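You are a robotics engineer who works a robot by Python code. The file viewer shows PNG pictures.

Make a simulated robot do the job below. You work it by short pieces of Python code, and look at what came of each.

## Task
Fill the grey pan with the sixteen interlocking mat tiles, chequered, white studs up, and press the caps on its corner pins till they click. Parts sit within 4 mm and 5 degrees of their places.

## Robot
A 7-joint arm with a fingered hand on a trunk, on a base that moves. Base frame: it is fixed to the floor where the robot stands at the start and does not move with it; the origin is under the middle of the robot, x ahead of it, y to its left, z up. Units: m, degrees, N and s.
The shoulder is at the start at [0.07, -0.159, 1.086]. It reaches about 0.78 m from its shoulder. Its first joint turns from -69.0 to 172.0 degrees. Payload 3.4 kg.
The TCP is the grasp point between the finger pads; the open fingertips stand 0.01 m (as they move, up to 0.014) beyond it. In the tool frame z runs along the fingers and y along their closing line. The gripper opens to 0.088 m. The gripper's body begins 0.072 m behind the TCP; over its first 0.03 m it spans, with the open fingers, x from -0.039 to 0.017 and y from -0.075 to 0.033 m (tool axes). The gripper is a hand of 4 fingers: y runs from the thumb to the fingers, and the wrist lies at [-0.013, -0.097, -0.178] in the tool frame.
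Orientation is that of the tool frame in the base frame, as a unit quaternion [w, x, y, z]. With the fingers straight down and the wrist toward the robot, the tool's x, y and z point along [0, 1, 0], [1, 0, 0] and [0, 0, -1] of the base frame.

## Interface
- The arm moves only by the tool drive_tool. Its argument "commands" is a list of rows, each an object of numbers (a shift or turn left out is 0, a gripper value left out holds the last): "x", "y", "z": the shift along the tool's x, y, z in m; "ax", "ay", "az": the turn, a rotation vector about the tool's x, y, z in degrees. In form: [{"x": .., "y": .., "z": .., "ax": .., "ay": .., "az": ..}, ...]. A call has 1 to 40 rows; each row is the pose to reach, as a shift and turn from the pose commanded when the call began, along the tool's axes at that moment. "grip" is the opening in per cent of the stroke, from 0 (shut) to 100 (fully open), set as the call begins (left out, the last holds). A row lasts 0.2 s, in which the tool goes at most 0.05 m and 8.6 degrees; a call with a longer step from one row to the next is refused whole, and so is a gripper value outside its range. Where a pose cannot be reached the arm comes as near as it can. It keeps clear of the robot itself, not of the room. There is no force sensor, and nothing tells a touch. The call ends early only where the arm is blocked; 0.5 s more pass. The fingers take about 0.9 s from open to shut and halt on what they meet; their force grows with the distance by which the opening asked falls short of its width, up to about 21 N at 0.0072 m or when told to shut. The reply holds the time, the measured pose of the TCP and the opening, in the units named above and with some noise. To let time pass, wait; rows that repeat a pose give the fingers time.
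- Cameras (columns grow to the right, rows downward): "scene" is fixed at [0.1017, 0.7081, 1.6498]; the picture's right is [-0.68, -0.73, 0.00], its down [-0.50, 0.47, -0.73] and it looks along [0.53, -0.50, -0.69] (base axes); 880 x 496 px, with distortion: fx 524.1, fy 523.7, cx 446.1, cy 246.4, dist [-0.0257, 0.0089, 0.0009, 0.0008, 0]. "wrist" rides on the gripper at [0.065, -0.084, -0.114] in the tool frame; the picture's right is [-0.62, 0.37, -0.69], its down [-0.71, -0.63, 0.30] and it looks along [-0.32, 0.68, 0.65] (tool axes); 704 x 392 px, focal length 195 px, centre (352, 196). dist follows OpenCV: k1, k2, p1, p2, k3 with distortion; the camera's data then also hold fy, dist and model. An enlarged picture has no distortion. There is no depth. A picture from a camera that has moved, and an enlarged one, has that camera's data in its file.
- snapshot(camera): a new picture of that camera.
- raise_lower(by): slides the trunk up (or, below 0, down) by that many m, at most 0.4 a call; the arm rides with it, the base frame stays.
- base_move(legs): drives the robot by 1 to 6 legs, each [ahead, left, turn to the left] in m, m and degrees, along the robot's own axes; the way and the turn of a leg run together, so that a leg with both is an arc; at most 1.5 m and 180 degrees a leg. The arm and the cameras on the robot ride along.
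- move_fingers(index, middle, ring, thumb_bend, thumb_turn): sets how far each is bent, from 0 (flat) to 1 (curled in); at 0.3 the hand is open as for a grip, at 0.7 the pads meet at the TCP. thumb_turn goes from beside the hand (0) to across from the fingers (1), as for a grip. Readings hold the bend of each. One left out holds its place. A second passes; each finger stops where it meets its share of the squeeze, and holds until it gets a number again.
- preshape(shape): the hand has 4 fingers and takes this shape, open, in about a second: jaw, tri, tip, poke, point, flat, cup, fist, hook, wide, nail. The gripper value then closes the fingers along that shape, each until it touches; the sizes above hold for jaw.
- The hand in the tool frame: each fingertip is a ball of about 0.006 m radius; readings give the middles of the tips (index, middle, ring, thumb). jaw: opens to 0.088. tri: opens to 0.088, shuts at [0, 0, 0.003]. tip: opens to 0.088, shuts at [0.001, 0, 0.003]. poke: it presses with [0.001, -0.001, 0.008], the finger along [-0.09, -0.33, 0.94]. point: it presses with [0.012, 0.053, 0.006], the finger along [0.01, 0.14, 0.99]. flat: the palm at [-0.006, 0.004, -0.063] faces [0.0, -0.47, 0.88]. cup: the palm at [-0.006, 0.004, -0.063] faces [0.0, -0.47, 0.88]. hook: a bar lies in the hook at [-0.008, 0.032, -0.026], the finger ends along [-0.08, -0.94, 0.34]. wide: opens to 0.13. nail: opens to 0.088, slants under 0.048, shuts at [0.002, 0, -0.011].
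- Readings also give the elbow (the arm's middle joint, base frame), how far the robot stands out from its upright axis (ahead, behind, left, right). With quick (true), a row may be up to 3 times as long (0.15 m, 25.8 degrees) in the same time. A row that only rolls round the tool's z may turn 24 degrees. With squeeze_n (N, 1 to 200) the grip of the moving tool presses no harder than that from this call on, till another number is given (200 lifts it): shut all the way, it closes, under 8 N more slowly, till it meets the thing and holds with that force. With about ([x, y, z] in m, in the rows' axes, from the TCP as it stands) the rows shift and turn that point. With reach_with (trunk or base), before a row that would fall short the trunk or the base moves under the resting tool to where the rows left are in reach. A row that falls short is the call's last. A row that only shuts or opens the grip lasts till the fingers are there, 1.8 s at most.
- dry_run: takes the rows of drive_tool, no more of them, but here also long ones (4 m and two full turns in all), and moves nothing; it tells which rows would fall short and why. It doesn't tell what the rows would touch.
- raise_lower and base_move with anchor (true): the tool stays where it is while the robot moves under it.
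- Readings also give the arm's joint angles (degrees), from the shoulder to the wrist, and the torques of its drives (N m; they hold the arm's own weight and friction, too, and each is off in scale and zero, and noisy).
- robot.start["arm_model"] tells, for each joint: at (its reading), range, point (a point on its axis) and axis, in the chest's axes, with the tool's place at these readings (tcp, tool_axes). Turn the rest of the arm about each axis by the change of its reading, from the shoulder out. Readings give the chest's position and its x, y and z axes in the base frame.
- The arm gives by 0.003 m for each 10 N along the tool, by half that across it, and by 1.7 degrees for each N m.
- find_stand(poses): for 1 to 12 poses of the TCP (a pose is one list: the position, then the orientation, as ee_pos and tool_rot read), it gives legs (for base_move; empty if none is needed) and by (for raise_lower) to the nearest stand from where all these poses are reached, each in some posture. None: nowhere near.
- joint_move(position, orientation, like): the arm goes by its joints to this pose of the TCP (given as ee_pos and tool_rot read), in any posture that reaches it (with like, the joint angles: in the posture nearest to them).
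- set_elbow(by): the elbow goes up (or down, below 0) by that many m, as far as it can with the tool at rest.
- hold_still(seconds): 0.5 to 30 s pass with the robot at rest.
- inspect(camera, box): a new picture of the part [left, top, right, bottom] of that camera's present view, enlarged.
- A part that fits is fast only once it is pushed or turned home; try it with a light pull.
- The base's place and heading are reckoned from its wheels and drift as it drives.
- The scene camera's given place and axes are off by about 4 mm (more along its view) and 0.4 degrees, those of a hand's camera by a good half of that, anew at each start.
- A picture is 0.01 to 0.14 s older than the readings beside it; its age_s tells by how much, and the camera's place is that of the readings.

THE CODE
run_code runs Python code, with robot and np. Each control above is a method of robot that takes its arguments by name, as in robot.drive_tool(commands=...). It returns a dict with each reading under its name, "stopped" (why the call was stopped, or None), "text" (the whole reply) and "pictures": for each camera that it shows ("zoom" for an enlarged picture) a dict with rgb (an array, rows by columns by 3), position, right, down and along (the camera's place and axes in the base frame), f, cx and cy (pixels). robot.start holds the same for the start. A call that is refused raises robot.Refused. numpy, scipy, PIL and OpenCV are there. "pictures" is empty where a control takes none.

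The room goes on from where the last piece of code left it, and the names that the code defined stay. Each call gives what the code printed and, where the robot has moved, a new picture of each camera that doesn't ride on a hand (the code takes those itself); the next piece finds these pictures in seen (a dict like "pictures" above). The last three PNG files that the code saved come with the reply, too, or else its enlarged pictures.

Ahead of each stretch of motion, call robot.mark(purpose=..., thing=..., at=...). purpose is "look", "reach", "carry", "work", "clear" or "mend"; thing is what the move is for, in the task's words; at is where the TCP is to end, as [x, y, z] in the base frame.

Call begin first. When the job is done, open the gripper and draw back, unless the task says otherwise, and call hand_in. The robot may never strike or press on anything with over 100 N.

Request:
begin()

```text
The code runs in /workdir/runs/start0.
t: 0.0
ee_pos: [0.4502, -0.384, 1.0205]
tool_rot: [0.0, 0.707, 0.707, -0.001]
grip_width: 0.0877
shape: jaw
bend: [0.3, 0.3, 0.3, 0.3, 0.97]
fingertips: [[0.0047, 0.0493, 0.001], [-0.0093, 0.0498, 0.0035], [-0.0227, 0.0495, -0.0001], [0.0006, -0.0504, 0.0011]]
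joint angles: [159.7, 2.1, -42.9, 108.1, -120.2, 39.5, 98.5]
joint torques: [7.92, -4.35, -1.5, -4.55, 0.5, 0.1, 0.02]
elbow: [0.185, -0.1906, 1.3395]
trunk travel left (down, up): [-0.708, 0.132]
robot x, y, heading: [0.0009, -0.0017, -0.2]
stands out: [0.514, 0.226, 0.224, 0.443]
chest position: [-0.0056, -0.0141, 1.0871]
chest axes: [[1.0, 0.0002, 0.0051], [-0.0002, 0.9999, 0.0124], [-0.0051, -0.0124, 0.9999]]
at 0 s; pictures: scene
```

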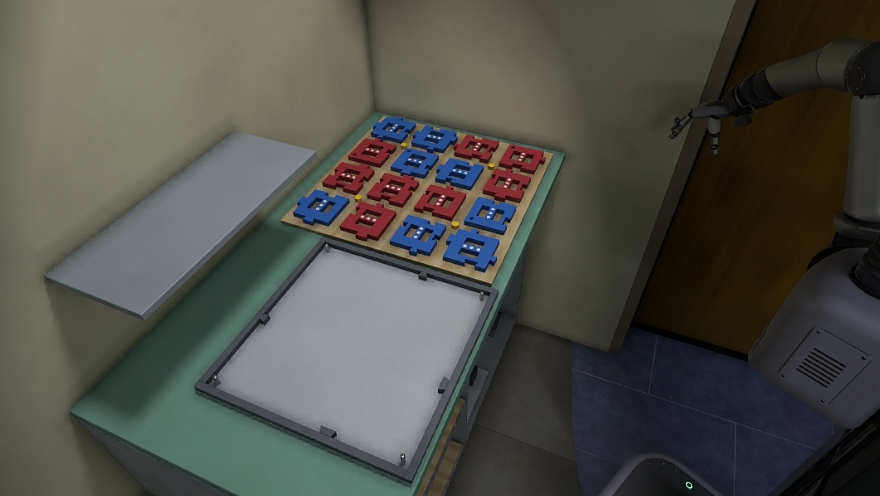

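```python
from PIL import Image
import cv2, json
print(robot.start.keys())
print(robot.start['arm_model'])
print({k:v for k,v in robot.start['pictures']['scene'].items() if k!='rgb'})
r=robot.inspect(camera='scene',box=[270,100,570,290])
print(r['text'])
print({k:(v if k!='rgb' else v.shape) for k,v in r['pictures']['zoom'].items()})
r2=robot.inspect(camera='scene',box=[180,230,510,496])
r3=robot.snapshot(camera='wrist')
print(r3['text'])
Image.fromarray(r['pictures']['zoom']['rgb']).save('a.png')
Image.fromarray(r2['pictures']['zoom']['rgb']).save('b.png')
Image.fromarray(r3['pictures']['wrist']['rgb']).save('c.png')
```

```text
dict_keys(['stopped', 'text', 't', 'ee_pos', 'tool_rot', 'grip_width', 'shape', 'bend', 'fingertips', 'joint angles', 'joint torques', 'elbow', 'trunk travel left (down, up)', 'robot x, y, heading', 'stands out', 'chest position', 'chest axes', 'pictures', 'arm_model'])
{'at': [159.68, 2.13, -42.9, 108.07, -120.19, 39.46, 98.54], 'range': [[-66.0, 170.0], [-23.0, 147.0], [-147.0, 147.0], [2.0, 144.0], [-164.0, 164.0], [-115.0, 115.0], [-172.0, 172.0]], 'point': [[0.0755, -0.0787, -0.0007], [0.0755, -0.1453, 0.0001], [0.105, -0.1475, 0.0786], [0.1933, -0.172, 0.254], [0.2588, -0.2388, 0.2256], [0.365, -0.3664, 0.1163], [0.3976, -0.3675, 0.0721]], 'axis': [[0.0001, -0.9999, 0.0124], [0.936, -0.0043, -0.352], [0.3518, -0.0255, 0.9357], [0.6467, 0.7294, -0.2232], [0.5343, -0.642, -0.5498], [0.7957, 0.1626, 0.5834], [0.5938, -0.0196, -0.8044]], 'slides': [False, False, False, False, False, False, False], 'tcp': [0.4601, -0.3581, -0.0627], 'tool_axes': [[0.0001, 0.9997, -0.0242], [0.9999, -0.0003, -0.01], [-0.01, -0.0242, -0.9997]]}
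{'position': array([0.1017, 0.7081, 1.6498]), 'right': array([-0.6817, -0.7316,  0.    ]), 'down': array([-0.5013,  0.4671, -0.7283]), 'along': array([ 0.5329, -0.4965, -0.6852]), 'f': 524.1, 'cx': 446.1, 'cy': 246.4, 'fy': 523.7, 'dist': array([-0.0257,  0.0089,  0.0009,  0.0008,  0.    ]), 'model': 'radial', 'age_s': 0.031}
2.60 times; it has an f, cx and cy of its own
{'position': array([0.1017, 0.7081, 1.6498]), 'right': array([-0.6817, -0.7316,  0.    ]), 'down': array([-0.5013,  0.4671, -0.7283]), 'along': array([ 0.5329, -0.4965, -0.6852]), 'f': 1363.8, 'cx': 508.8, 'cy': 383.6, 'age_s': 0.031, 'rgb': (497, 880, 3)}
taken
at 0 s; pictures: a.png, b.png, c.png
```

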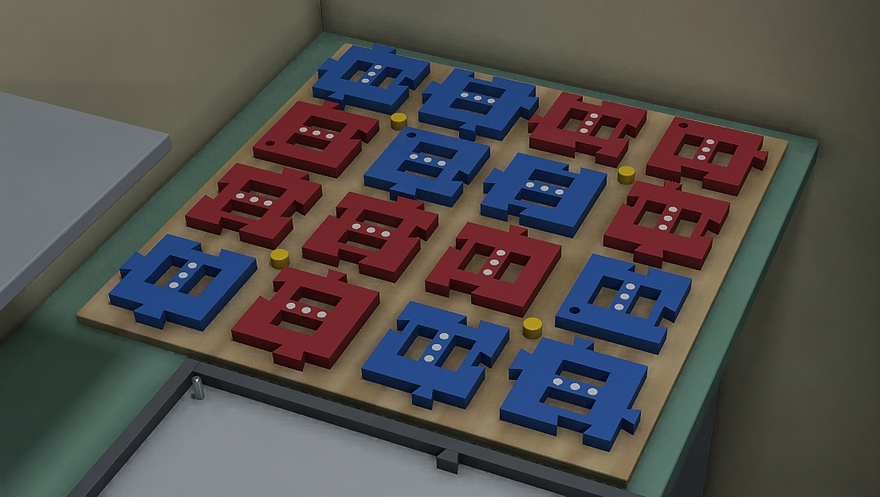

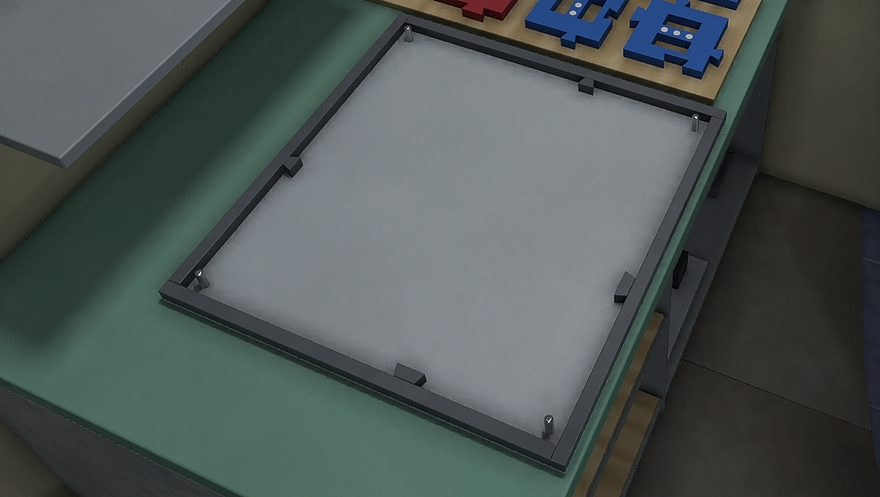

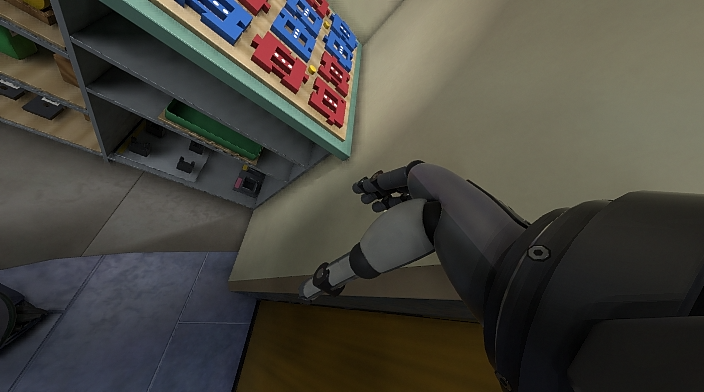

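```python
import pickle,time
Z=[]
W0=r3['pictures']['wrist']
print({k:v for k,v in W0.items() if k!='rgb'})
for top in [105,165,225]:
    for left in [275,350,425]:
        rr=robot.inspect(camera='scene',box=[left,top,left+146,top+82])
        Z.append(rr['pictures']['zoom'])
print(rr['text'])
Image.fromarray(Z[0]['rgb']).save('a.png')
Image.fromarray(Z[4]['rgb']).save('b.png')
Image.fromarray(Z[7]['rgb']).save('c.png')
```

```text
{'position': array([ 0.3664, -0.3178,  1.1348]), 'right': array([ 0.3688, -0.6204,  0.6921]), 'down': array([-0.6301, -0.7143, -0.3045]), 'along': array([ 0.6833, -0.3238, -0.6544]), 'f': 194.6, 'cx': 352.0, 'cy': 196.0, 'age_s': 0.025}
6.02 times; it has an f, cx and cy of its own
at 0 s; pictures: a.png, b.png, c.png
```

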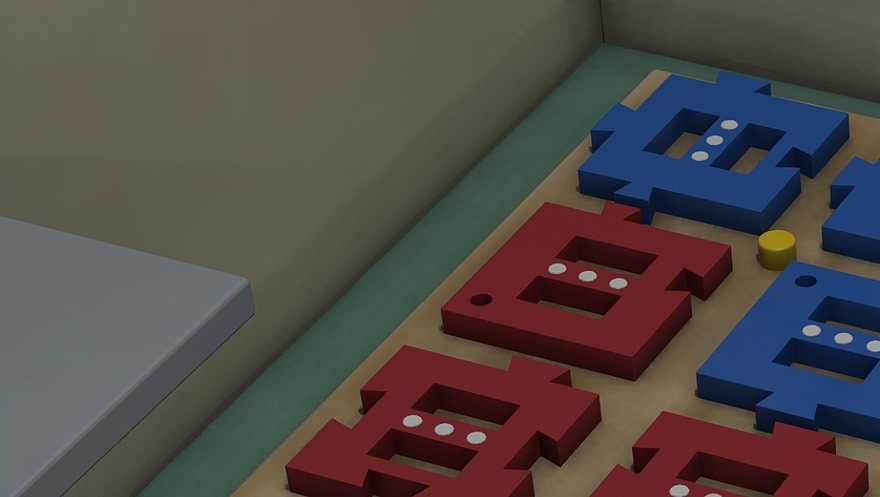

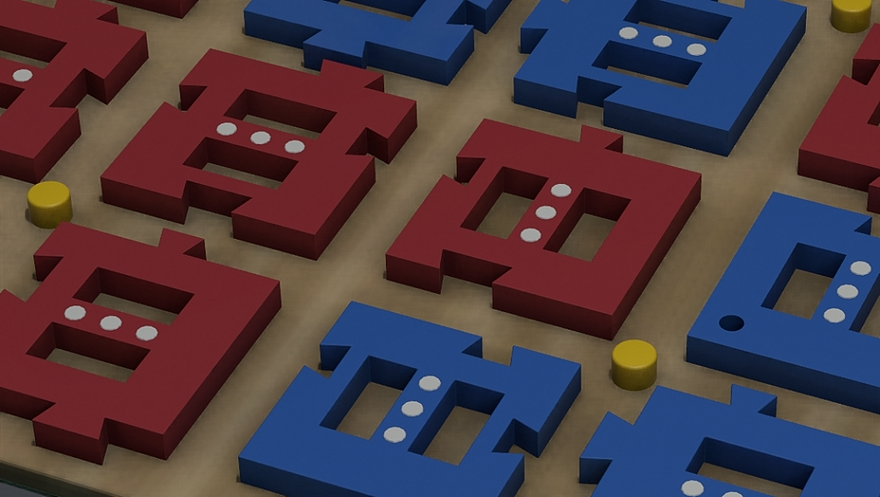

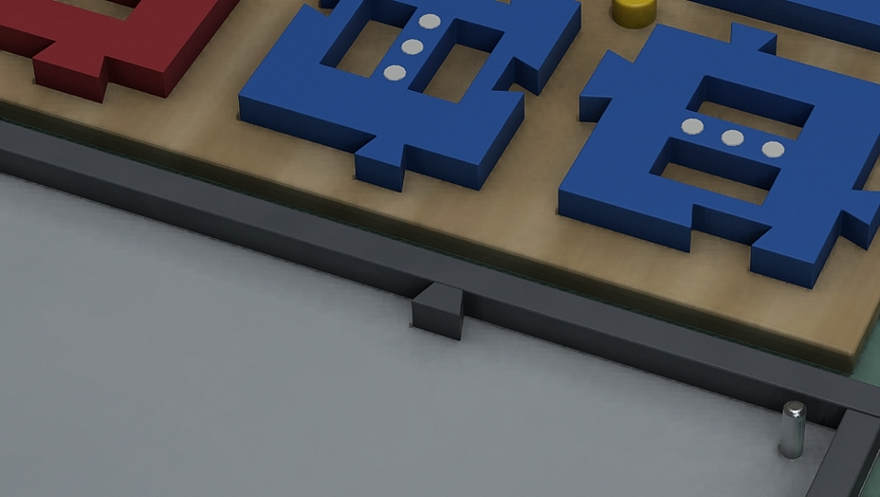

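```python
WZ=[]
for box in [[245,0,375,130],[245,60,362,125],[255,0,372,65],[160,0,277,65],[290,100,407,165]]:
    rr=robot.inspect(camera='wrist',box=box); WZ.append(rr['pictures']['zoom']); print(rr['text'],{k:(v if k!='rgb' else v.shape) for k,v in WZ[-1].items()})
Image.fromarray(WZ[0]['rgb']).save('a.png')
Image.fromarray(WZ[1]['rgb']).save('b.png')
Image.fromarray(WZ[2]['rgb']).save('c.png')
```

```text
3.01 times; it has an f, cx and cy of its own {'position': array([ 0.3664, -0.3178,  1.1348]), 'right': array([ 0.3688, -0.6204,  0.6921]), 'down': array([-0.6301, -0.7143, -0.3045]), 'along': array([ 0.6833, -0.3238, -0.6544]), 'f': 586.7, 'cx': 478.6, 'cy': 591.0, 'age_s': 0.025, 'rgb': (392, 704, 3)}
6.02 times; it has an f, cx and cy of its own {'position': array([ 0.3664, -0.3178,  1.1348]), 'right': array([ 0.3688, -0.6204,  0.6921]), 'down': array([-0.6301, -0.7143, -0.3045]), 'along': array([ 0.6833, -0.3238, -0.6544]), 'f': 1170.7, 'cx': 643.8, 'cy': 818.8, 'age_s': 0.025, 'rgb': (392, 704, 3)}
6.02 times; it has an f, cx and cy of its own {'position': array([ 0.3664, -0.3178,  1.1348]), 'right': array([ 0.3688, -0.6204,  0.6921]), 'down': array([-0.6301, -0.7143, -0.3045]), 'along': array([ 0.6833, -0.3238, -0.6544]), 'f': 1170.7, 'cx': 583.7, 'cy': 1179.4, 'age_s': 0.025, 'rgb': (392, 704, 3)}
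6.02 times; it has an f, cx and cy of its own {'position': array([ 0.3664, -0.3178,  1.1348]), 'right': array([ 0.3688, -0.6204,  0.6921]), 'down': array([-0.6301, -0.7143, -0.3045]), 'along': array([ 0.6833, -0.3238, -0.6544]), 'f': 1170.7, 'cx': 1155.3, 'cy': 1179.4, 'age_s': 0.025, 'rgb': (392, 704, 3)}
6.02 times; it has an f, cx and cy of its own {'position': array([ 0.3664, -0.3178,  1.1348]), 'right': array([ 0.3688, -0.6204,  0.6921]), 'down': array([-0.6301, -0.7143, -0.3045]), 'along': array([ 0.6833, -0.3238, -0.6544]), 'f': 1170.7, 'cx': 373.1, 'cy': 578.1, 'age_s': 0.025, 'rgb': (392, 704, 3)}
at 0 s; pictures: a.png, b.png, c.png
```

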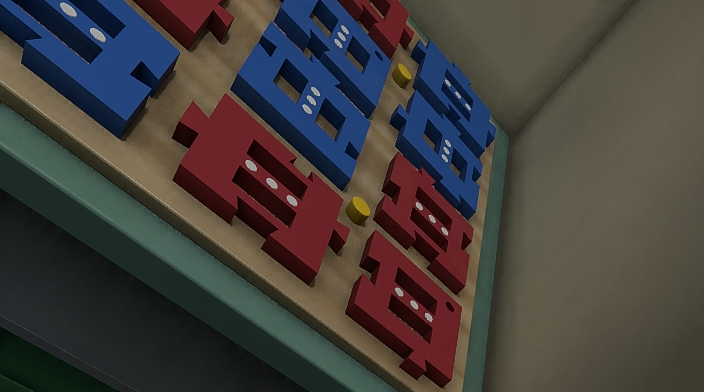

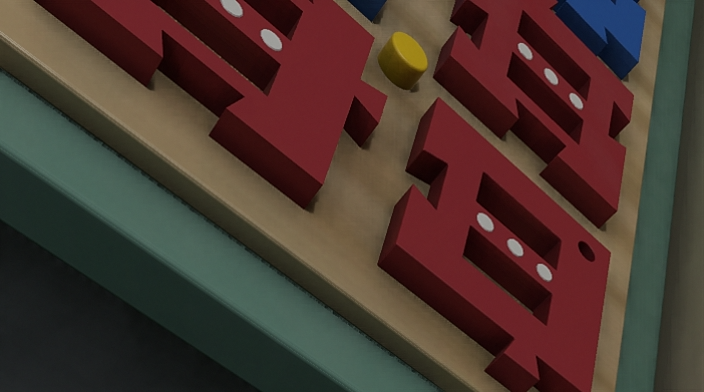

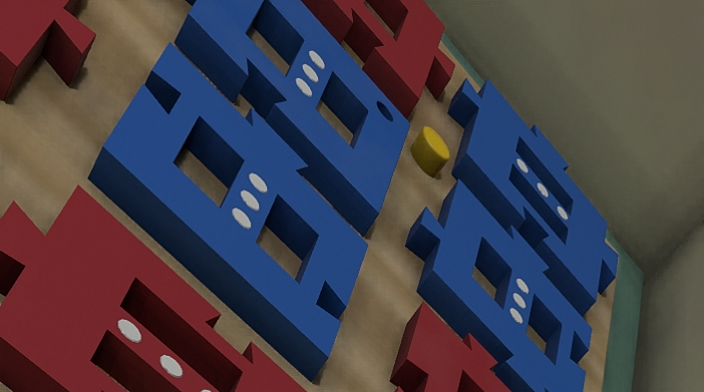

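```python
from scipy import ndimage as ndi
def ray(P,u,v):
    d=np.array(P['along'])+np.multiply.outer((np.asarray(u)-P['cx'])/P['f'],P['right'])+np.multiply.outer((np.asarray(v)-P['cy'])/P['f'],P['down'])
    return d
def onz(P,u,v,z):
    d=ray(P,u,v); t=(z-P['position'][2])/d[...,2]
    return P['position']+d*t[...,None] if np.ndim(t) else P['position']+d*t
def proj(P,X):
    X=np.asarray(X,float)-P['position']
    R=np.array([P['right'],P['down'],P['along']]).T
    c=X@np.linalg.inv(R).T
    return np.stack([P['cx']+P['f']*c[...,0]/c[...,2],P['cy']+P['f']*c[...,1]/c[...,2]],-1)
def studs(P,minA=20):
    a=P['rgb'].astype(float); mn=a.min(2); mx=a.max(2)
    m=(mn>100)&((mx-mn)<0.25*mx)
    lab,n=ndi.label(m); out=[]
    for i in range(1,n+1):
        yy,xx=np.nonzero(lab==i)
        if minA<len(yy)<900 and xx.min()>0 and yy.min()>0 and xx.max()<a.shape[1]-1 and yy.max()<a.shape[0]-1: out.append((xx.mean(),yy.mean(),len(yy)))
    return np.array(out)
for left in [425]:
    pass
Z.append(robot.inspect(camera='scene',box=[440,130,586,212])['pictures']['zoom'])
Z.append(robot.inspect(camera='scene',box=[400,190,546,272])['pictures']['zoom'])
S=[];Wd=[]
for P in Z:
    s=studs(P)
    for u,v,_ in s: S.append((P,u,v))
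for P in WZ[1:4]:
    s=studs(P)
    for u,v,_ in s: Wd.append((P,u,v))
print(len(S),len(Wd))
for z in np.arange(0.7,1.0,0.01):
    A=np.array([onz(P,u,v,z)[:2] for P,u,v in S]);B=np.array([onz(P,u,v,z)[:2] for P,u,v in Wd])
    d=np.linalg.norm(A[None]-B[:,None],axis=2).min(1)
    print(round(z,3),np.median(d).round(4))
```

```text
134 30
0.7 0.0441
0.71 0.0403
0.72 0.032
0.73 0.0321
0.74 0.0369
0.75 0.042
0.76 0.0507
0.77 0.0626
0.78 0.066
0.79 0.0702
0.8 0.0627
0.81 0.0547
0.82 0.039
0.83 0.0243
0.84 0.0118
0.85 0.0174
0.86 0.0332
0.87 0.0475
0.88 0.0574
0.89 0.0617
0.9 0.0597
0.91 0.0634
0.92 0.0796
0.93 0.0848
0.94 0.0902
0.95 0.1021
0.96 0.1193
0.97 0.1369
0.98 0.155
0.99 0.1732
1.0 0.1917
at 0 s; pictures: 019_zoom.png, 020_zoom.png
```

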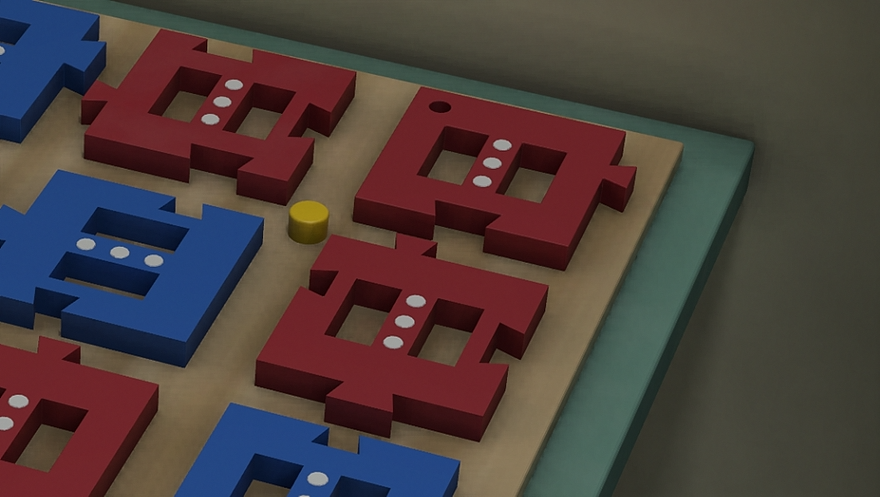

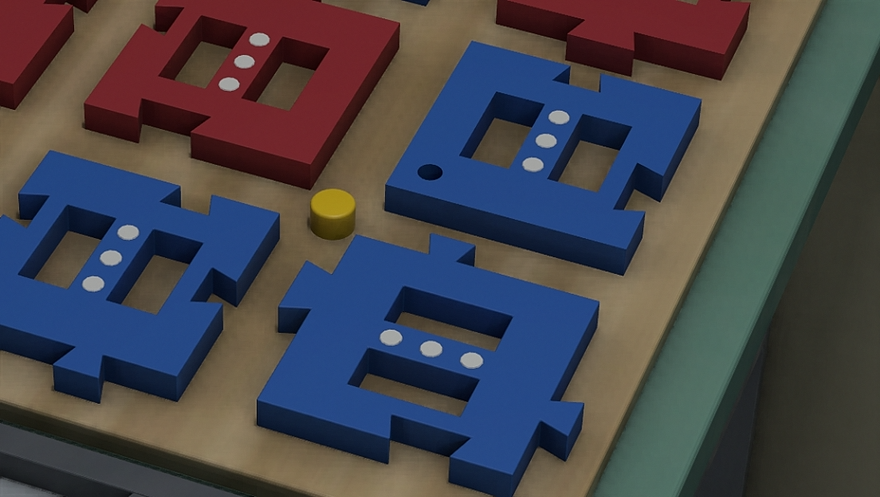

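```python
def scene_tiles(box=(180,100,580,496),sx=120,sy=66):
    out=[]
    for top in range(box[1],box[3]-30,sy):
        for left in range(box[0],box[2]-60,sx):
            t=min(top,496-82)
            out.append(robot.inspect(camera='scene',box=[left,t,left+146,t+82])['pictures']['zoom'])
    return out
def ortho(Ps,z,xr,yr,res=0.0005):
    # image: up = +x, left = +y
    xs=np.arange(xr[1],xr[0],-res); ys=np.arange(yr[1],yr[0],-res)
    X,Y=np.meshgrid(xs,ys,indexing='ij')
    G=np.stack([X,Y,np.full_like(X,z)],-1)
    acc=np.zeros(X.shape+(3,)); w=np.zeros(X.shape)
    for P in Ps:
        uv=proj(P,G).astype(np.float32); h,ww=P['rgb'].shape[:2]
        wt=np.clip(np.minimum(np.minimum(uv[...,0],ww-1-uv[...,0]),np.minimum(uv[...,1],h-1-uv[...,1])),0,40)
        wt*=((G-P['position'])@P['along']>0)
        if wt.max()==0: continue
        im=cv2.remap(P['rgb'],uv[...,0],uv[...,1],cv2.INTER_LINEAR)
        acc+=im*wt[...,None]; w+=wt
    return (acc/np.maximum(w,1e-6)[...,None]).astype(np.uint8)
SZ=scene_tiles()
print(len(SZ))
o=ortho(SZ,0.842,(0.5,1.25),(-0.65,0.65),0.001)
Image.fromarray(o).save('a.png')
for z in np.arange(0.836,0.848,0.001):
    A=np.array([onz(P,u,v,z)[:2] for P,u,v in S]);B=np.array([onz(P,u,v,z)[:2] for P,u,v in Wd])
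    D=A[None]-B[:,None]; d=np.linalg.norm(D,axis=2); j=d.argmin(1)
    print(round(z,3),np.median(d.min(1)).round(4),np.median(D[np.arange(len(B)),j],0).round(4))
```

```text
18
0.836 0.0162 [ 0.0028 -0.0017]
0.837 0.0149 [0.004 0.   ]
0.838 0.0137 [0.0051 0.0018]
0.839 0.0126 [0.0062 0.0036]
0.84 0.0118 [0.0074 0.0053]
0.841 0.0112 [0.0085 0.0007]
0.842 0.011 [ 0.0093 -0.005 ]
0.843 0.0109 [ 0.0096 -0.0037]
0.844 0.0107 [ 0.0101 -0.0024]
0.845 0.0114 [ 0.0114 -0.001 ]
0.846 0.0123 [0.0123 0.0004]
0.847 0.0134 [0.0133 0.0019]
0.848 0.0147 [0.0142 0.0035]
at 0 s; pictures: a.png
```

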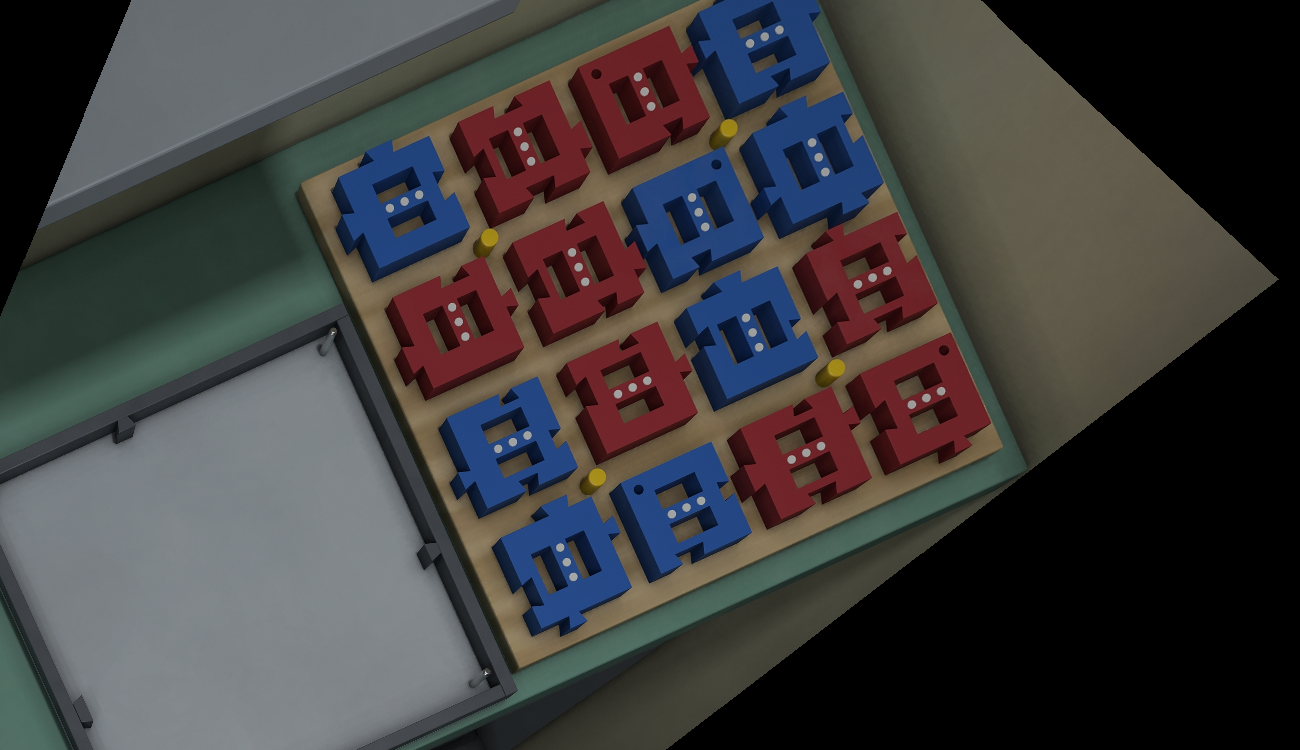

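```python
TH=np.radians(24.6)
def Rz(a): return np.array([[np.cos(a),-np.sin(a),0],[np.sin(a),np.cos(a),0],[0,0,1]])
def ortho2(Ps,z,xr,yr,res=0.0005,th=TH,org=(0,0)):
    xs=xr[1]-res*np.arange(int(round((xr[1]-xr[0])/res))); ys=yr[1]-res*np.arange(int(round((yr[1]-yr[0])/res)))
    X,Y=np.meshgrid(xs,ys,indexing='ij')
    G=np.stack([X,Y,np.full_like(X,z)],-1)@Rz(th).T+np.array([org[0],org[1],0])
    acc=np.zeros(X.shape+(3,)); w=np.zeros(X.shape)
    for P in Ps:
        uv=proj(P,G).astype(np.float32); h,ww=P['rgb'].shape[:2]
        wt=np.clip(np.minimum(np.minimum(uv[...,0],ww-1-uv[...,0]),np.minimum(uv[...,1],h-1-uv[...,1])),0,40)
        wt*=((G-P['position'])@P['along']>0)
        if wt.max()==0: continue
        im=cv2.remap(P['rgb'],uv[...,0],uv[...,1],cv2.INTER_LINEAR)
        acc+=im*wt[...,None]; w+=wt
    return (acc/np.maximum(w,1e-6)[...,None]).astype(np.uint8)
OB=ortho2(SZ+Z,0.842,(0.57,1.13),(-0.68,-0.10),0.0005)
Image.fromarray(np.clip(OB*1.5,0,255).astype(np.uint8)).save('a.png')
OP=ortho2(SZ,0.83,(0.53,1.03),(-0.58+0.44,0.38),0.0005)
Image.fromarray(np.clip(OP*1.5,0,255).astype(np.uint8)).save('b.png')
```

```text
at 0 s; pictures: a.png, b.png
```

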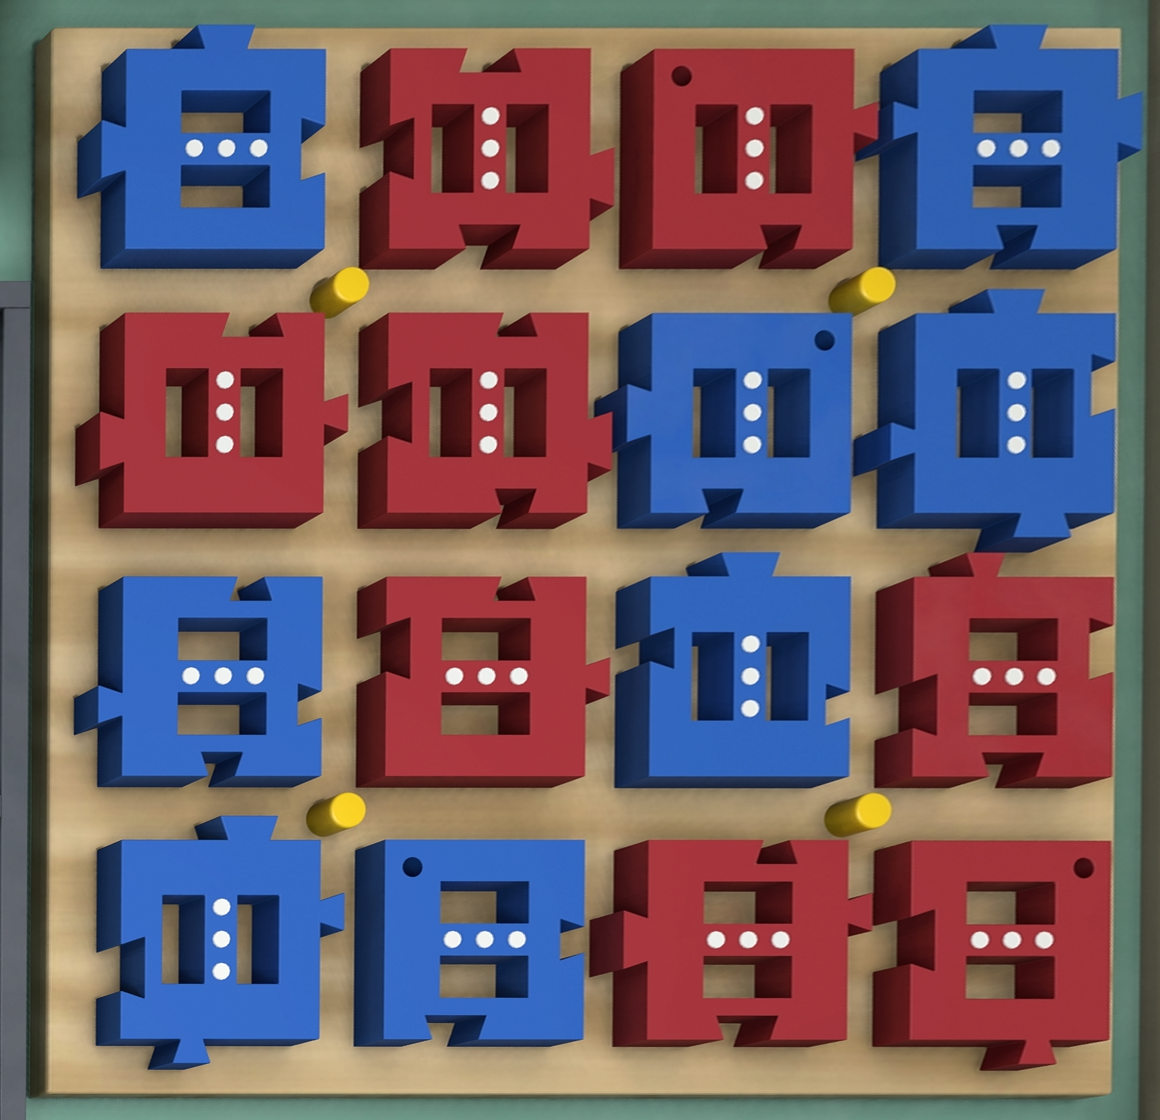

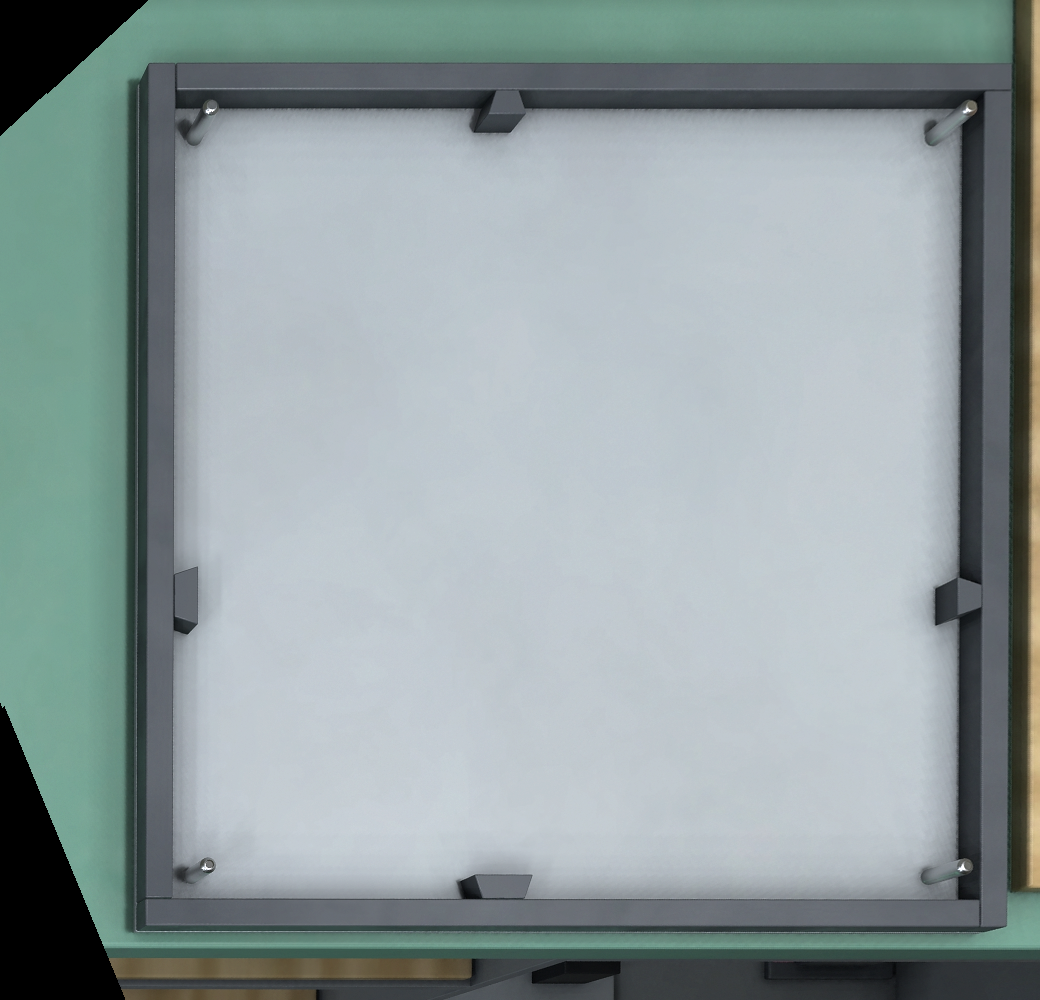

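```python
res=0.00025
OB=ortho2(SZ+Z,0.842,(0.57,1.13),(-0.68,-0.10),res)
a=OB.astype(float)
mn=a.min(2);mx=a.max(2)
m=(mn>110)&((mx-mn)<0.15*mx)
lab,n=ndi.label(m)
st=np.array([ndi.center_of_mass(m,lab,i) for i in range(1,n+1) if 500<(lab==i).sum()<1800])
print(len(st))
cen={}
for r_ in range(4):
    for c_ in range(4):
        g=np.array([148+264*r_,226+263.5*c_-1.5*r_])*2
        d=np.linalg.norm(st-g,axis=1); j=np.argsort(d)[:3]
        p=st[j]; c=p.mean(0); 
        u,s_,vt=np.linalg.svd(p-c); ang=np.degrees(np.arctan2(vt[0,1],vt[0,0]))%180
        cen[r_,c_]=c
        print(r_,c_,(1.13-c[0]*res).round(4),(-0.10-c[1]*res).round(4),round(ang,1), (np.linalg.norm(p[1]-p[2])*res).round(4))
tiles={}
big=np.zeros((4*560,4*560),np.uint8)
for k,c in cen.items():
    M=np.float32([[1,0,280-c[1]],[0,1,280-c[0]]])
    t=cv2.warpAffine(OB,M,(560,560)).astype(float)
    t=ndi.gaussian_filter(t,(1,1,0))
    ref=np.median(np.concatenate([t[135:150,150:410].reshape(-1,3),t[410:425,150:410].reshape(-1,3)]),0)
    dd=np.linalg.norm(t-ref,axis=2)/np.linalg.norm(ref)
    mm=dd<0.15
    l2,_=ndi.label(ndi.binary_opening(mm,iterations=2)); mm=l2==l2[142,280]
    tiles[k]=dict(mask=mm,col='B' if ref[2]>ref[0] else 'R',img=t)
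    big[k[0]*560:(k[0]+1)*560,k[1]*560:(k[1]+1)*560]=mm*255
Image.fromarray(big).resize((1120,1120)).save('a.png')
```

```text
48
0 0 1.0562 -0.2131 90.0 0.0322
0 1 1.0562 -0.345 179.6 0.0323
0 2 1.0561 -0.477 179.6 0.0323
0 3 1.0561 -0.6091 90.0 0.0323
1 0 0.9242 -0.2122 179.6 0.0322
1 1 0.924 -0.344 179.6 0.0323
1 2 0.9241 -0.476 179.6 0.0322
1 3 0.924 -0.6081 179.6 0.0322
2 0 0.7924 -0.2114 89.9 0.0322
2 1 0.7922 -0.3431 90.0 0.0323
2 2 0.7922 -0.475 179.5 0.0322
2 3 0.792 -0.6069 89.9 0.0322
3 0 0.6607 -0.2105 179.6 0.0321
3 1 0.6605 -0.3421 89.9 0.0322
3 2 0.6604 -0.4739 90.0 0.0322
3 3 0.6602 -0.6058 89.9 0.0322
at 0 s; pictures: a.png
```

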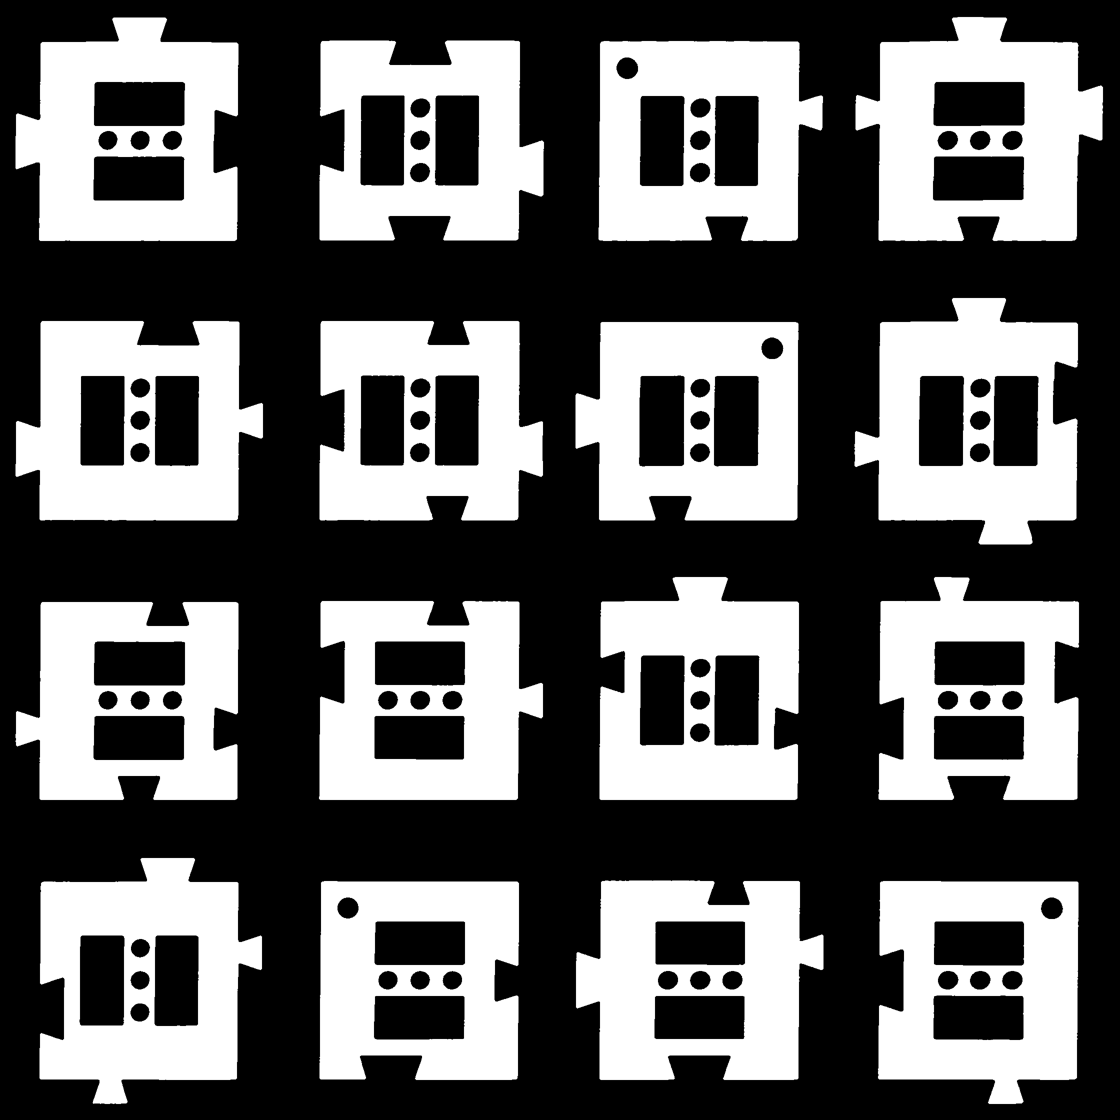

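```python
def measure(mask):
    out=[]
    # find the square's edges
    f=ndi.binary_fill_holes(mask)
    t=np.mean([np.nonzero(f[:,c])[0].min() for c in (100,110,450,460)]);b=np.mean([np.nonzero(f[:,c])[0].max() for c in (100,110,450,460)])
    l=np.mean([np.nonzero(f[c])[0].min() for c in (100,110,450,460)]);r=np.mean([np.nonzero(f[c])[0].max() for c in (100,110,450,460)])
    info=dict(h=(b-t+1)*.25,w=(r-l+1)*.25,cr=((b+t)/2-280)*.25,cc=((l+r)/2-280)*.25)
    for k in range(4): # N,E,S,W : rotate so that this side is up (clockwise coordinate)
        g=np.rot90(f,k)
        t=int(round(np.mean([np.nonzero(g[:,c])[0].min() for c in (100,110,450,460)])))
        l=np.nonzero(g[t+20])[0].min(); r=np.nonzero(g[t+20])[0].max(); cc=(l+r)/2
        up=np.nonzero(g[t-24,100:460])[0]; dn=np.nonzero(~g[t+24,100:460])[0]
        if len(up)>10:
            dep=t-np.nonzero(g[:,int(up.mean())+100])[0].min()
            out.append(('T',round((up.mean()+100-cc)*.25,1),len(up)*.25,dep*.25,g[t-8,100:460].sum()*.25,g[t-40,100:460].sum()*.25))
        elif len(dn)>10:
            dep=np.nonzero(g[:,int(dn.mean())+100])[0].min()-t
            out.append(('S',round((dn.mean()+100-cc)*.25,1),len(dn)*.25,dep*.25,(~g[t+8,100:460]).sum()*.25,(~g[t+40,100:460]).sum()*.25))
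        else: out.append(('F',))
    holes=f&~mask; l3,n=ndi.label(holes)
    info['holes']=[]
    for i in range(1,n+1):
        yy,xx=np.nonzero(l3==i)
        info['holes'].append((round((yy.mean()-280)*.25-info['cr'],1),round((xx.mean()-280)*.25-info['cc'],1),(np.ptp(yy)+1)*.25,(np.ptp(xx)+1)*.25))
    return out,info
for k,t in tiles.items():
    e,info=measure(t['mask']); t['raw']=e;t['info']=info
    print(k,t['col'],[tuple(float(x) if not isinstance(x,str) else x for x in q) for q in e])
    print('    ',{a:(round(float(b),2) if a!='holes' else [tuple(map(float,h)) for h in b if h[2]>10 and (h[2]>15 or abs(h[0])>25)]) for a,b in info.items()})
```

```text
(0, 0) B [('T', 0.1, 23.75, 12.25, 21.0, 26.5), ('S', -0.1, 28.5, 12.25, 25.5, 31.0), ('F',), ('T', 0.1, 24.25, 12.25, 21.5, 27.0)]
     {'h': 99.38, 'w': 99.0, 'cr': 0.69, 'cc': -0.69, 'holes': [(-18.8, 0.3, 22.0, 45.5), (18.5, 0.0, 22.0, 45.5)]}
(0, 1) R [('S', 0.1, 28.0, 12.25, 25.0, 30.5), ('T', 14.1, 24.75, 12.0, 22.25, 27.5), ('S', -0.1, 27.75, 12.25, 25.0, 30.25), ('S', -0.1, 27.75, 12.25, 25.0, 30.5)]
     {'h': 100.0, 'w': 99.69, 'cr': 0.12, 'cc': -0.28, 'holes': [(-0.0, -18.6, 45.0, 22.0), (-0.0, 18.7, 45.0, 22.0)]}
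(0, 2) R [('F',), ('T', -14.1, 14.5, 12.0, 11.75, 17.0), ('S', -14.2, 17.75, 12.25, 15.0, 20.5), ('F',)]
     {'h': 99.69, 'w': 99.62, 'cr': 0.47, 'cc': -0.62, 'holes': [(-36.5, -35.9, 10.75, 10.75), (-0.1, -18.4, 45.0, 22.25), (-0.1, 18.8, 45.0, 22.25)]}
(0, 3) B [('T', 0.0, 23.75, 12.5, 21.25, 26.5), ('T', -14.2, 24.0, 12.75, 21.5, 26.5), ('S', -0.4, 17.5, 12.25, 15.0, 20.5), ('T', 14.4, 14.5, 11.75, 12.0, 17.25)]
     {'h': 99.38, 'w': 99.12, 'cr': 0.56, 'cc': -0.94, 'holes': [(-18.7, 0.4, 22.0, 45.5), (18.5, 0.1, 22.0, 45.5)]}
(1, 0) R [('S', 14.1, 27.75, 12.25, 25.0, 30.25), ('T', 0.0, 14.25, 12.0, 11.75, 17.25), ('F',), ('T', -14.1, 24.25, 12.0, 21.75, 27.25)]
     {'h': 99.56, 'w': 99.5, 'cr': 0.22, 'cc': -0.38, 'holes': [(0.0, -18.5, 44.75, 22.0), (0.1, 18.7, 45.0, 22.0)]}
(1, 1) R [('S', 14.4, 17.75, 12.0, 15.0, 20.5), ('T', 14.1, 24.5, 11.75, 21.75, 27.0), ('S', -14.1, 17.75, 12.25, 15.0, 20.25), ('S', 0.2, 27.75, 12.25, 25.0, 30.25)]
     {'h': 99.75, 'w': 99.5, 'cr': 0.25, 'cc': -0.38, 'holes': [(-0.1, -18.5, 45.0, 22.0), (-0.1, 18.7, 45.0, 22.0)]}
(1, 2) B [('F',), ('F',), ('S', 13.9, 18.0, 12.25, 15.25, 20.5), ('T', 0.2, 24.25, 12.0, 21.75, 26.75)]
     {'h': 99.25, 'w': 99.12, 'cr': 0.5, 'cc': -0.69, 'holes': [(-36.4, 36.7, 10.75, 11.0), (-0.1, -18.5, 45.5, 22.75), (-0.1, 18.7, 45.25, 22.5)]}
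(1, 3) B [('T', 0.1, 23.75, 12.0, 21.0, 26.5), ('S', -14.2, 29.0, 11.75, 26.0, 31.5), ('T', -14.4, 24.25, 12.0, 21.75, 26.5), ('T', -13.8, 14.25, 12.25, 11.5, 17.0)]
     {'h': 99.12, 'w': 99.0, 'cr': 0.56, 'cc': -1.0, 'holes': [(-0.2, -18.5, 45.0, 22.5), (-0.2, 18.8, 45.0, 22.5)]}
(2, 0) B [('S', 14.1, 18.25, 12.0, 15.75, 21.0), ('S', 14.1, 18.25, 12.25, 15.75, 21.0), ('S', -0.2, 18.0, 12.0, 15.25, 20.5), ('T', -13.9, 14.25, 12.0, 11.25, 16.75)]
     {'h': 99.0, 'w': 99.0, 'cr': 0.38, 'cc': -0.62, 'holes': [(-18.7, 0.3, 22.0, 45.5), (18.5, 0.0, 22.0, 45.5)]}
(2, 1) R [('S', 14.1, 17.75, 12.25, 15.0, 20.5), ('T', -0.1, 14.5, 12.0, 11.75, 17.0), ('F',), ('S', 14.1, 27.75, 12.25, 25.25, 30.5)]
     {'h': 99.38, 'w': 99.38, 'cr': 0.19, 'cc': -0.44, 'holes': [(-18.7, 0.3, 22.0, 45.0), (18.5, 0.0, 21.75, 45.0)]}
(2, 2) B [('T', 0.1, 24.25, 12.25, 21.25, 26.75), ('S', 14.0, 18.25, 12.0, 15.75, 20.75), ('F',), ('S', 14.2, 17.75, 12.25, 14.75, 20.25)]
     {'h': 99.25, 'w': 99.06, 'cr': 0.25, 'cc': -0.53, 'holes': [(-0.2, -18.5, 45.0, 22.25), (-0.2, 18.8, 45.0, 22.5)]}
(2, 3) R [('T', -13.9, 14.5, 11.75, 11.75, 17.25), ('S', -14.1, 28.0, 11.75, 25.25, 31.0), ('S', -0.2, 28.0, 12.0, 25.25, 30.75), ('S', -14.1, 27.75, 12.0, 25.25, 30.75)]
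     {'h': 99.38, 'w': 99.31, 'cr': 0.19, 'cc': -0.66, 'holes': [(-18.7, 0.3, 22.0, 45.0), (18.6, -0.0, 22.0, 45.0)]}
(3, 0) B [('T', 14.1, 23.75, 12.0, 21.25, 26.5), ('T', -14.1, 13.75, 12.0, 11.0, 16.5), ('T', 13.9, 14.0, 11.75, 11.5, 16.75), ('S', -14.1, 27.75, 12.0, 25.25, 30.5)]
     {'h': 99.0, 'w': 98.81, 'cr': 0.25, 'cc': -0.66, 'holes': [(-0.1, -18.5, 45.0, 22.5), (-0.0, 18.8, 45.25, 22.0)]}
(3, 1) B [('F',), ('S', -0.1, 18.0, 12.0, 15.5, 20.5), ('S', 14.0, 27.75, 12.25, 25.25, 30.25), ('F',)]
     {'h': 99.25, 'w': 99.12, 'cr': 0.12, 'cc': -0.44, 'holes': [(-36.3, -35.7, 10.5, 10.5), (-18.6, 0.3, 21.75, 45.25), (18.6, -0.1, 21.75, 45.25)]}
(3, 2) R [('S', 14.1, 17.75, 12.0, 15.0, 20.5), ('T', -14.0, 14.0, 12.25, 11.5, 17.0), ('S', 0.0, 27.5, 12.25, 25.0, 30.25), ('T', 0.1, 24.75, 12.0, 22.0, 27.25)]
     {'h': 99.56, 'w': 99.5, 'cr': 0.09, 'cc': -0.25, 'holes': [(-18.7, 0.3, 21.75, 44.75), (18.5, -0.1, 21.5, 45.0)]}
(3, 3) R [('F',), ('F',), ('T', -14.2, 14.0, 12.25, 11.5, 17.0), ('S', -0.1, 28.0, 12.25, 25.5, 30.5)]
     {'h': 99.19, 'w': 99.31, 'cr': 0.09, 'cc': -0.91, 'holes': [(-36.0, 36.7, 10.75, 11.0), (-18.5, 0.4, 22.0, 45.0), (18.7, 0.1, 22.25, 45.0)]}
at 0 s; pictures: none, as the robot has not moved
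```

```python
def cls(e):
    if e[0]=='F': return ('F',0,0)
    return (e[0],int(round(e[1]/14)),'w' if e[2]>21 else 'n')
for k,t in tiles.items(): t['e']=[cls(e) for e in t['raw']]
def rot(e,q): # q quarter turns clockwise: side i goes to i+q
    return [e[(i-q)%4] for i in range(4)]
def mate(a,b): return {a[0],b[0]}=={'T','S'} and a[1]==-b[1] and a[2]==b[2]
wall={(0,1,0):('S',1,'n'),(3,1,2):('S',-1,'w'),(2,0,3):('S',0,'w'),(2,3,1):('S',0,'n')}
sols=[]
def solve(i,placed,used,cheq=True):
    if i==16: sols.append(dict(placed)); return
    r,c=divmod(i,4)
    for k,t in tiles.items():
        if k in used: continue
        for q in range(4):
            e=rot(t['e'],q); ok=True
            for s,isw in enumerate([r==0,c==3,r==3,c==0]):
                if isw and e[s]!=wall.get((r,c,s),('F',0,0)): ok=False
                if not isw and e[s][0]=='F': ok=False
            if ok and r>0:
                k2,q2=placed[r-1,c]; ok=mate(e[0],rot(tiles[k2]['e'],q2)[2]) and (not cheq or tiles[k2]['col']!=t['col'])
            if ok and c>0:
                k2,q2=placed[r,c-1]; ok=mate(e[3],rot(tiles[k2]['e'],q2)[1]) and (not cheq or tiles[k2]['col']!=t['col'])
            if ok:
                placed[r,c]=(k,q); solve(i+1,placed,used|{k},cheq); del placed[r,c]
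solve(0,{},set(),False); print('any',len(sols))
sols=[];solve(0,{},set(),True); print('cheq',len(sols))
for s in sols:
    for r in range(4): print([ (s[r,c],tiles[s[r,c][0]]['col']) for c in range(4)])
SOL=sols[0]
im=np.zeros((1800,1800,3),np.uint8)
for (r,c),(k,q) in SOL.items():
    m=np.rot90(tiles[k]['mask'],-q)
    sub=im[20+r*403:580+r*403,20+c*403:580+c*403]
    sub[m]+=np.uint8((200,0,0) if tiles[k]['col']=='R' else (0,90,255))
Image.fromarray(im).resize((900,900)).save('a.png')
```

```text
any 1
cheq 1
[(((3, 3), 3), 'R'), (((2, 0), 3), 'B'), (((1, 0), 2), 'R'), (((3, 1), 1), 'B')]
[(((0, 0), 1), 'B'), (((1, 1), 0), 'R'), (((1, 3), 2), 'B'), (((2, 1), 3), 'R')]
[(((3, 2), 1), 'R'), (((3, 0), 2), 'B'), (((0, 1), 2), 'R'), (((0, 3), 3), 'B')]
[(((1, 2), 2), 'B'), (((2, 3), 1), 'R'), (((2, 2), 0), 'B'), (((0, 2), 2), 'R')]
at 0 s; pictures: a.png
```

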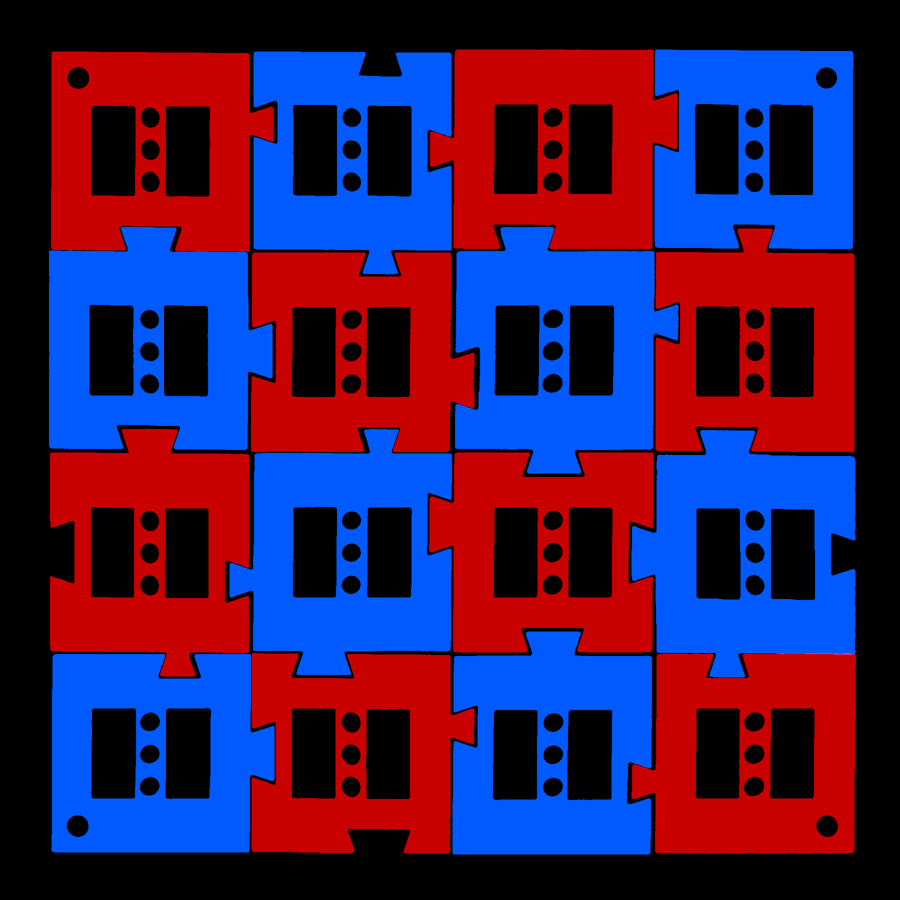

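```python
A=robot.inspect(camera='scene',box=[400,226,880,496])['pictures']['zoom']
B=robot.inspect(camera='scene',box=[520,0,880,230])['pictures']['zoom']
g=lambda im,ga=0.55:(255*(im/255.)**ga).astype(np.uint8)
Image.fromarray(g(A['rgb'])).save('a.png');Image.fromarray(g(B['rgb'])).save('b.png')
C=robot.inspect(camera='wrist',box=[0,0,704,392])['pictures']['zoom']
Image.fromarray(g(C['rgb'])).resize((1408,784)).save('c.png')
```

```text
at 0 s; pictures: a.png, b.png, c.png
```

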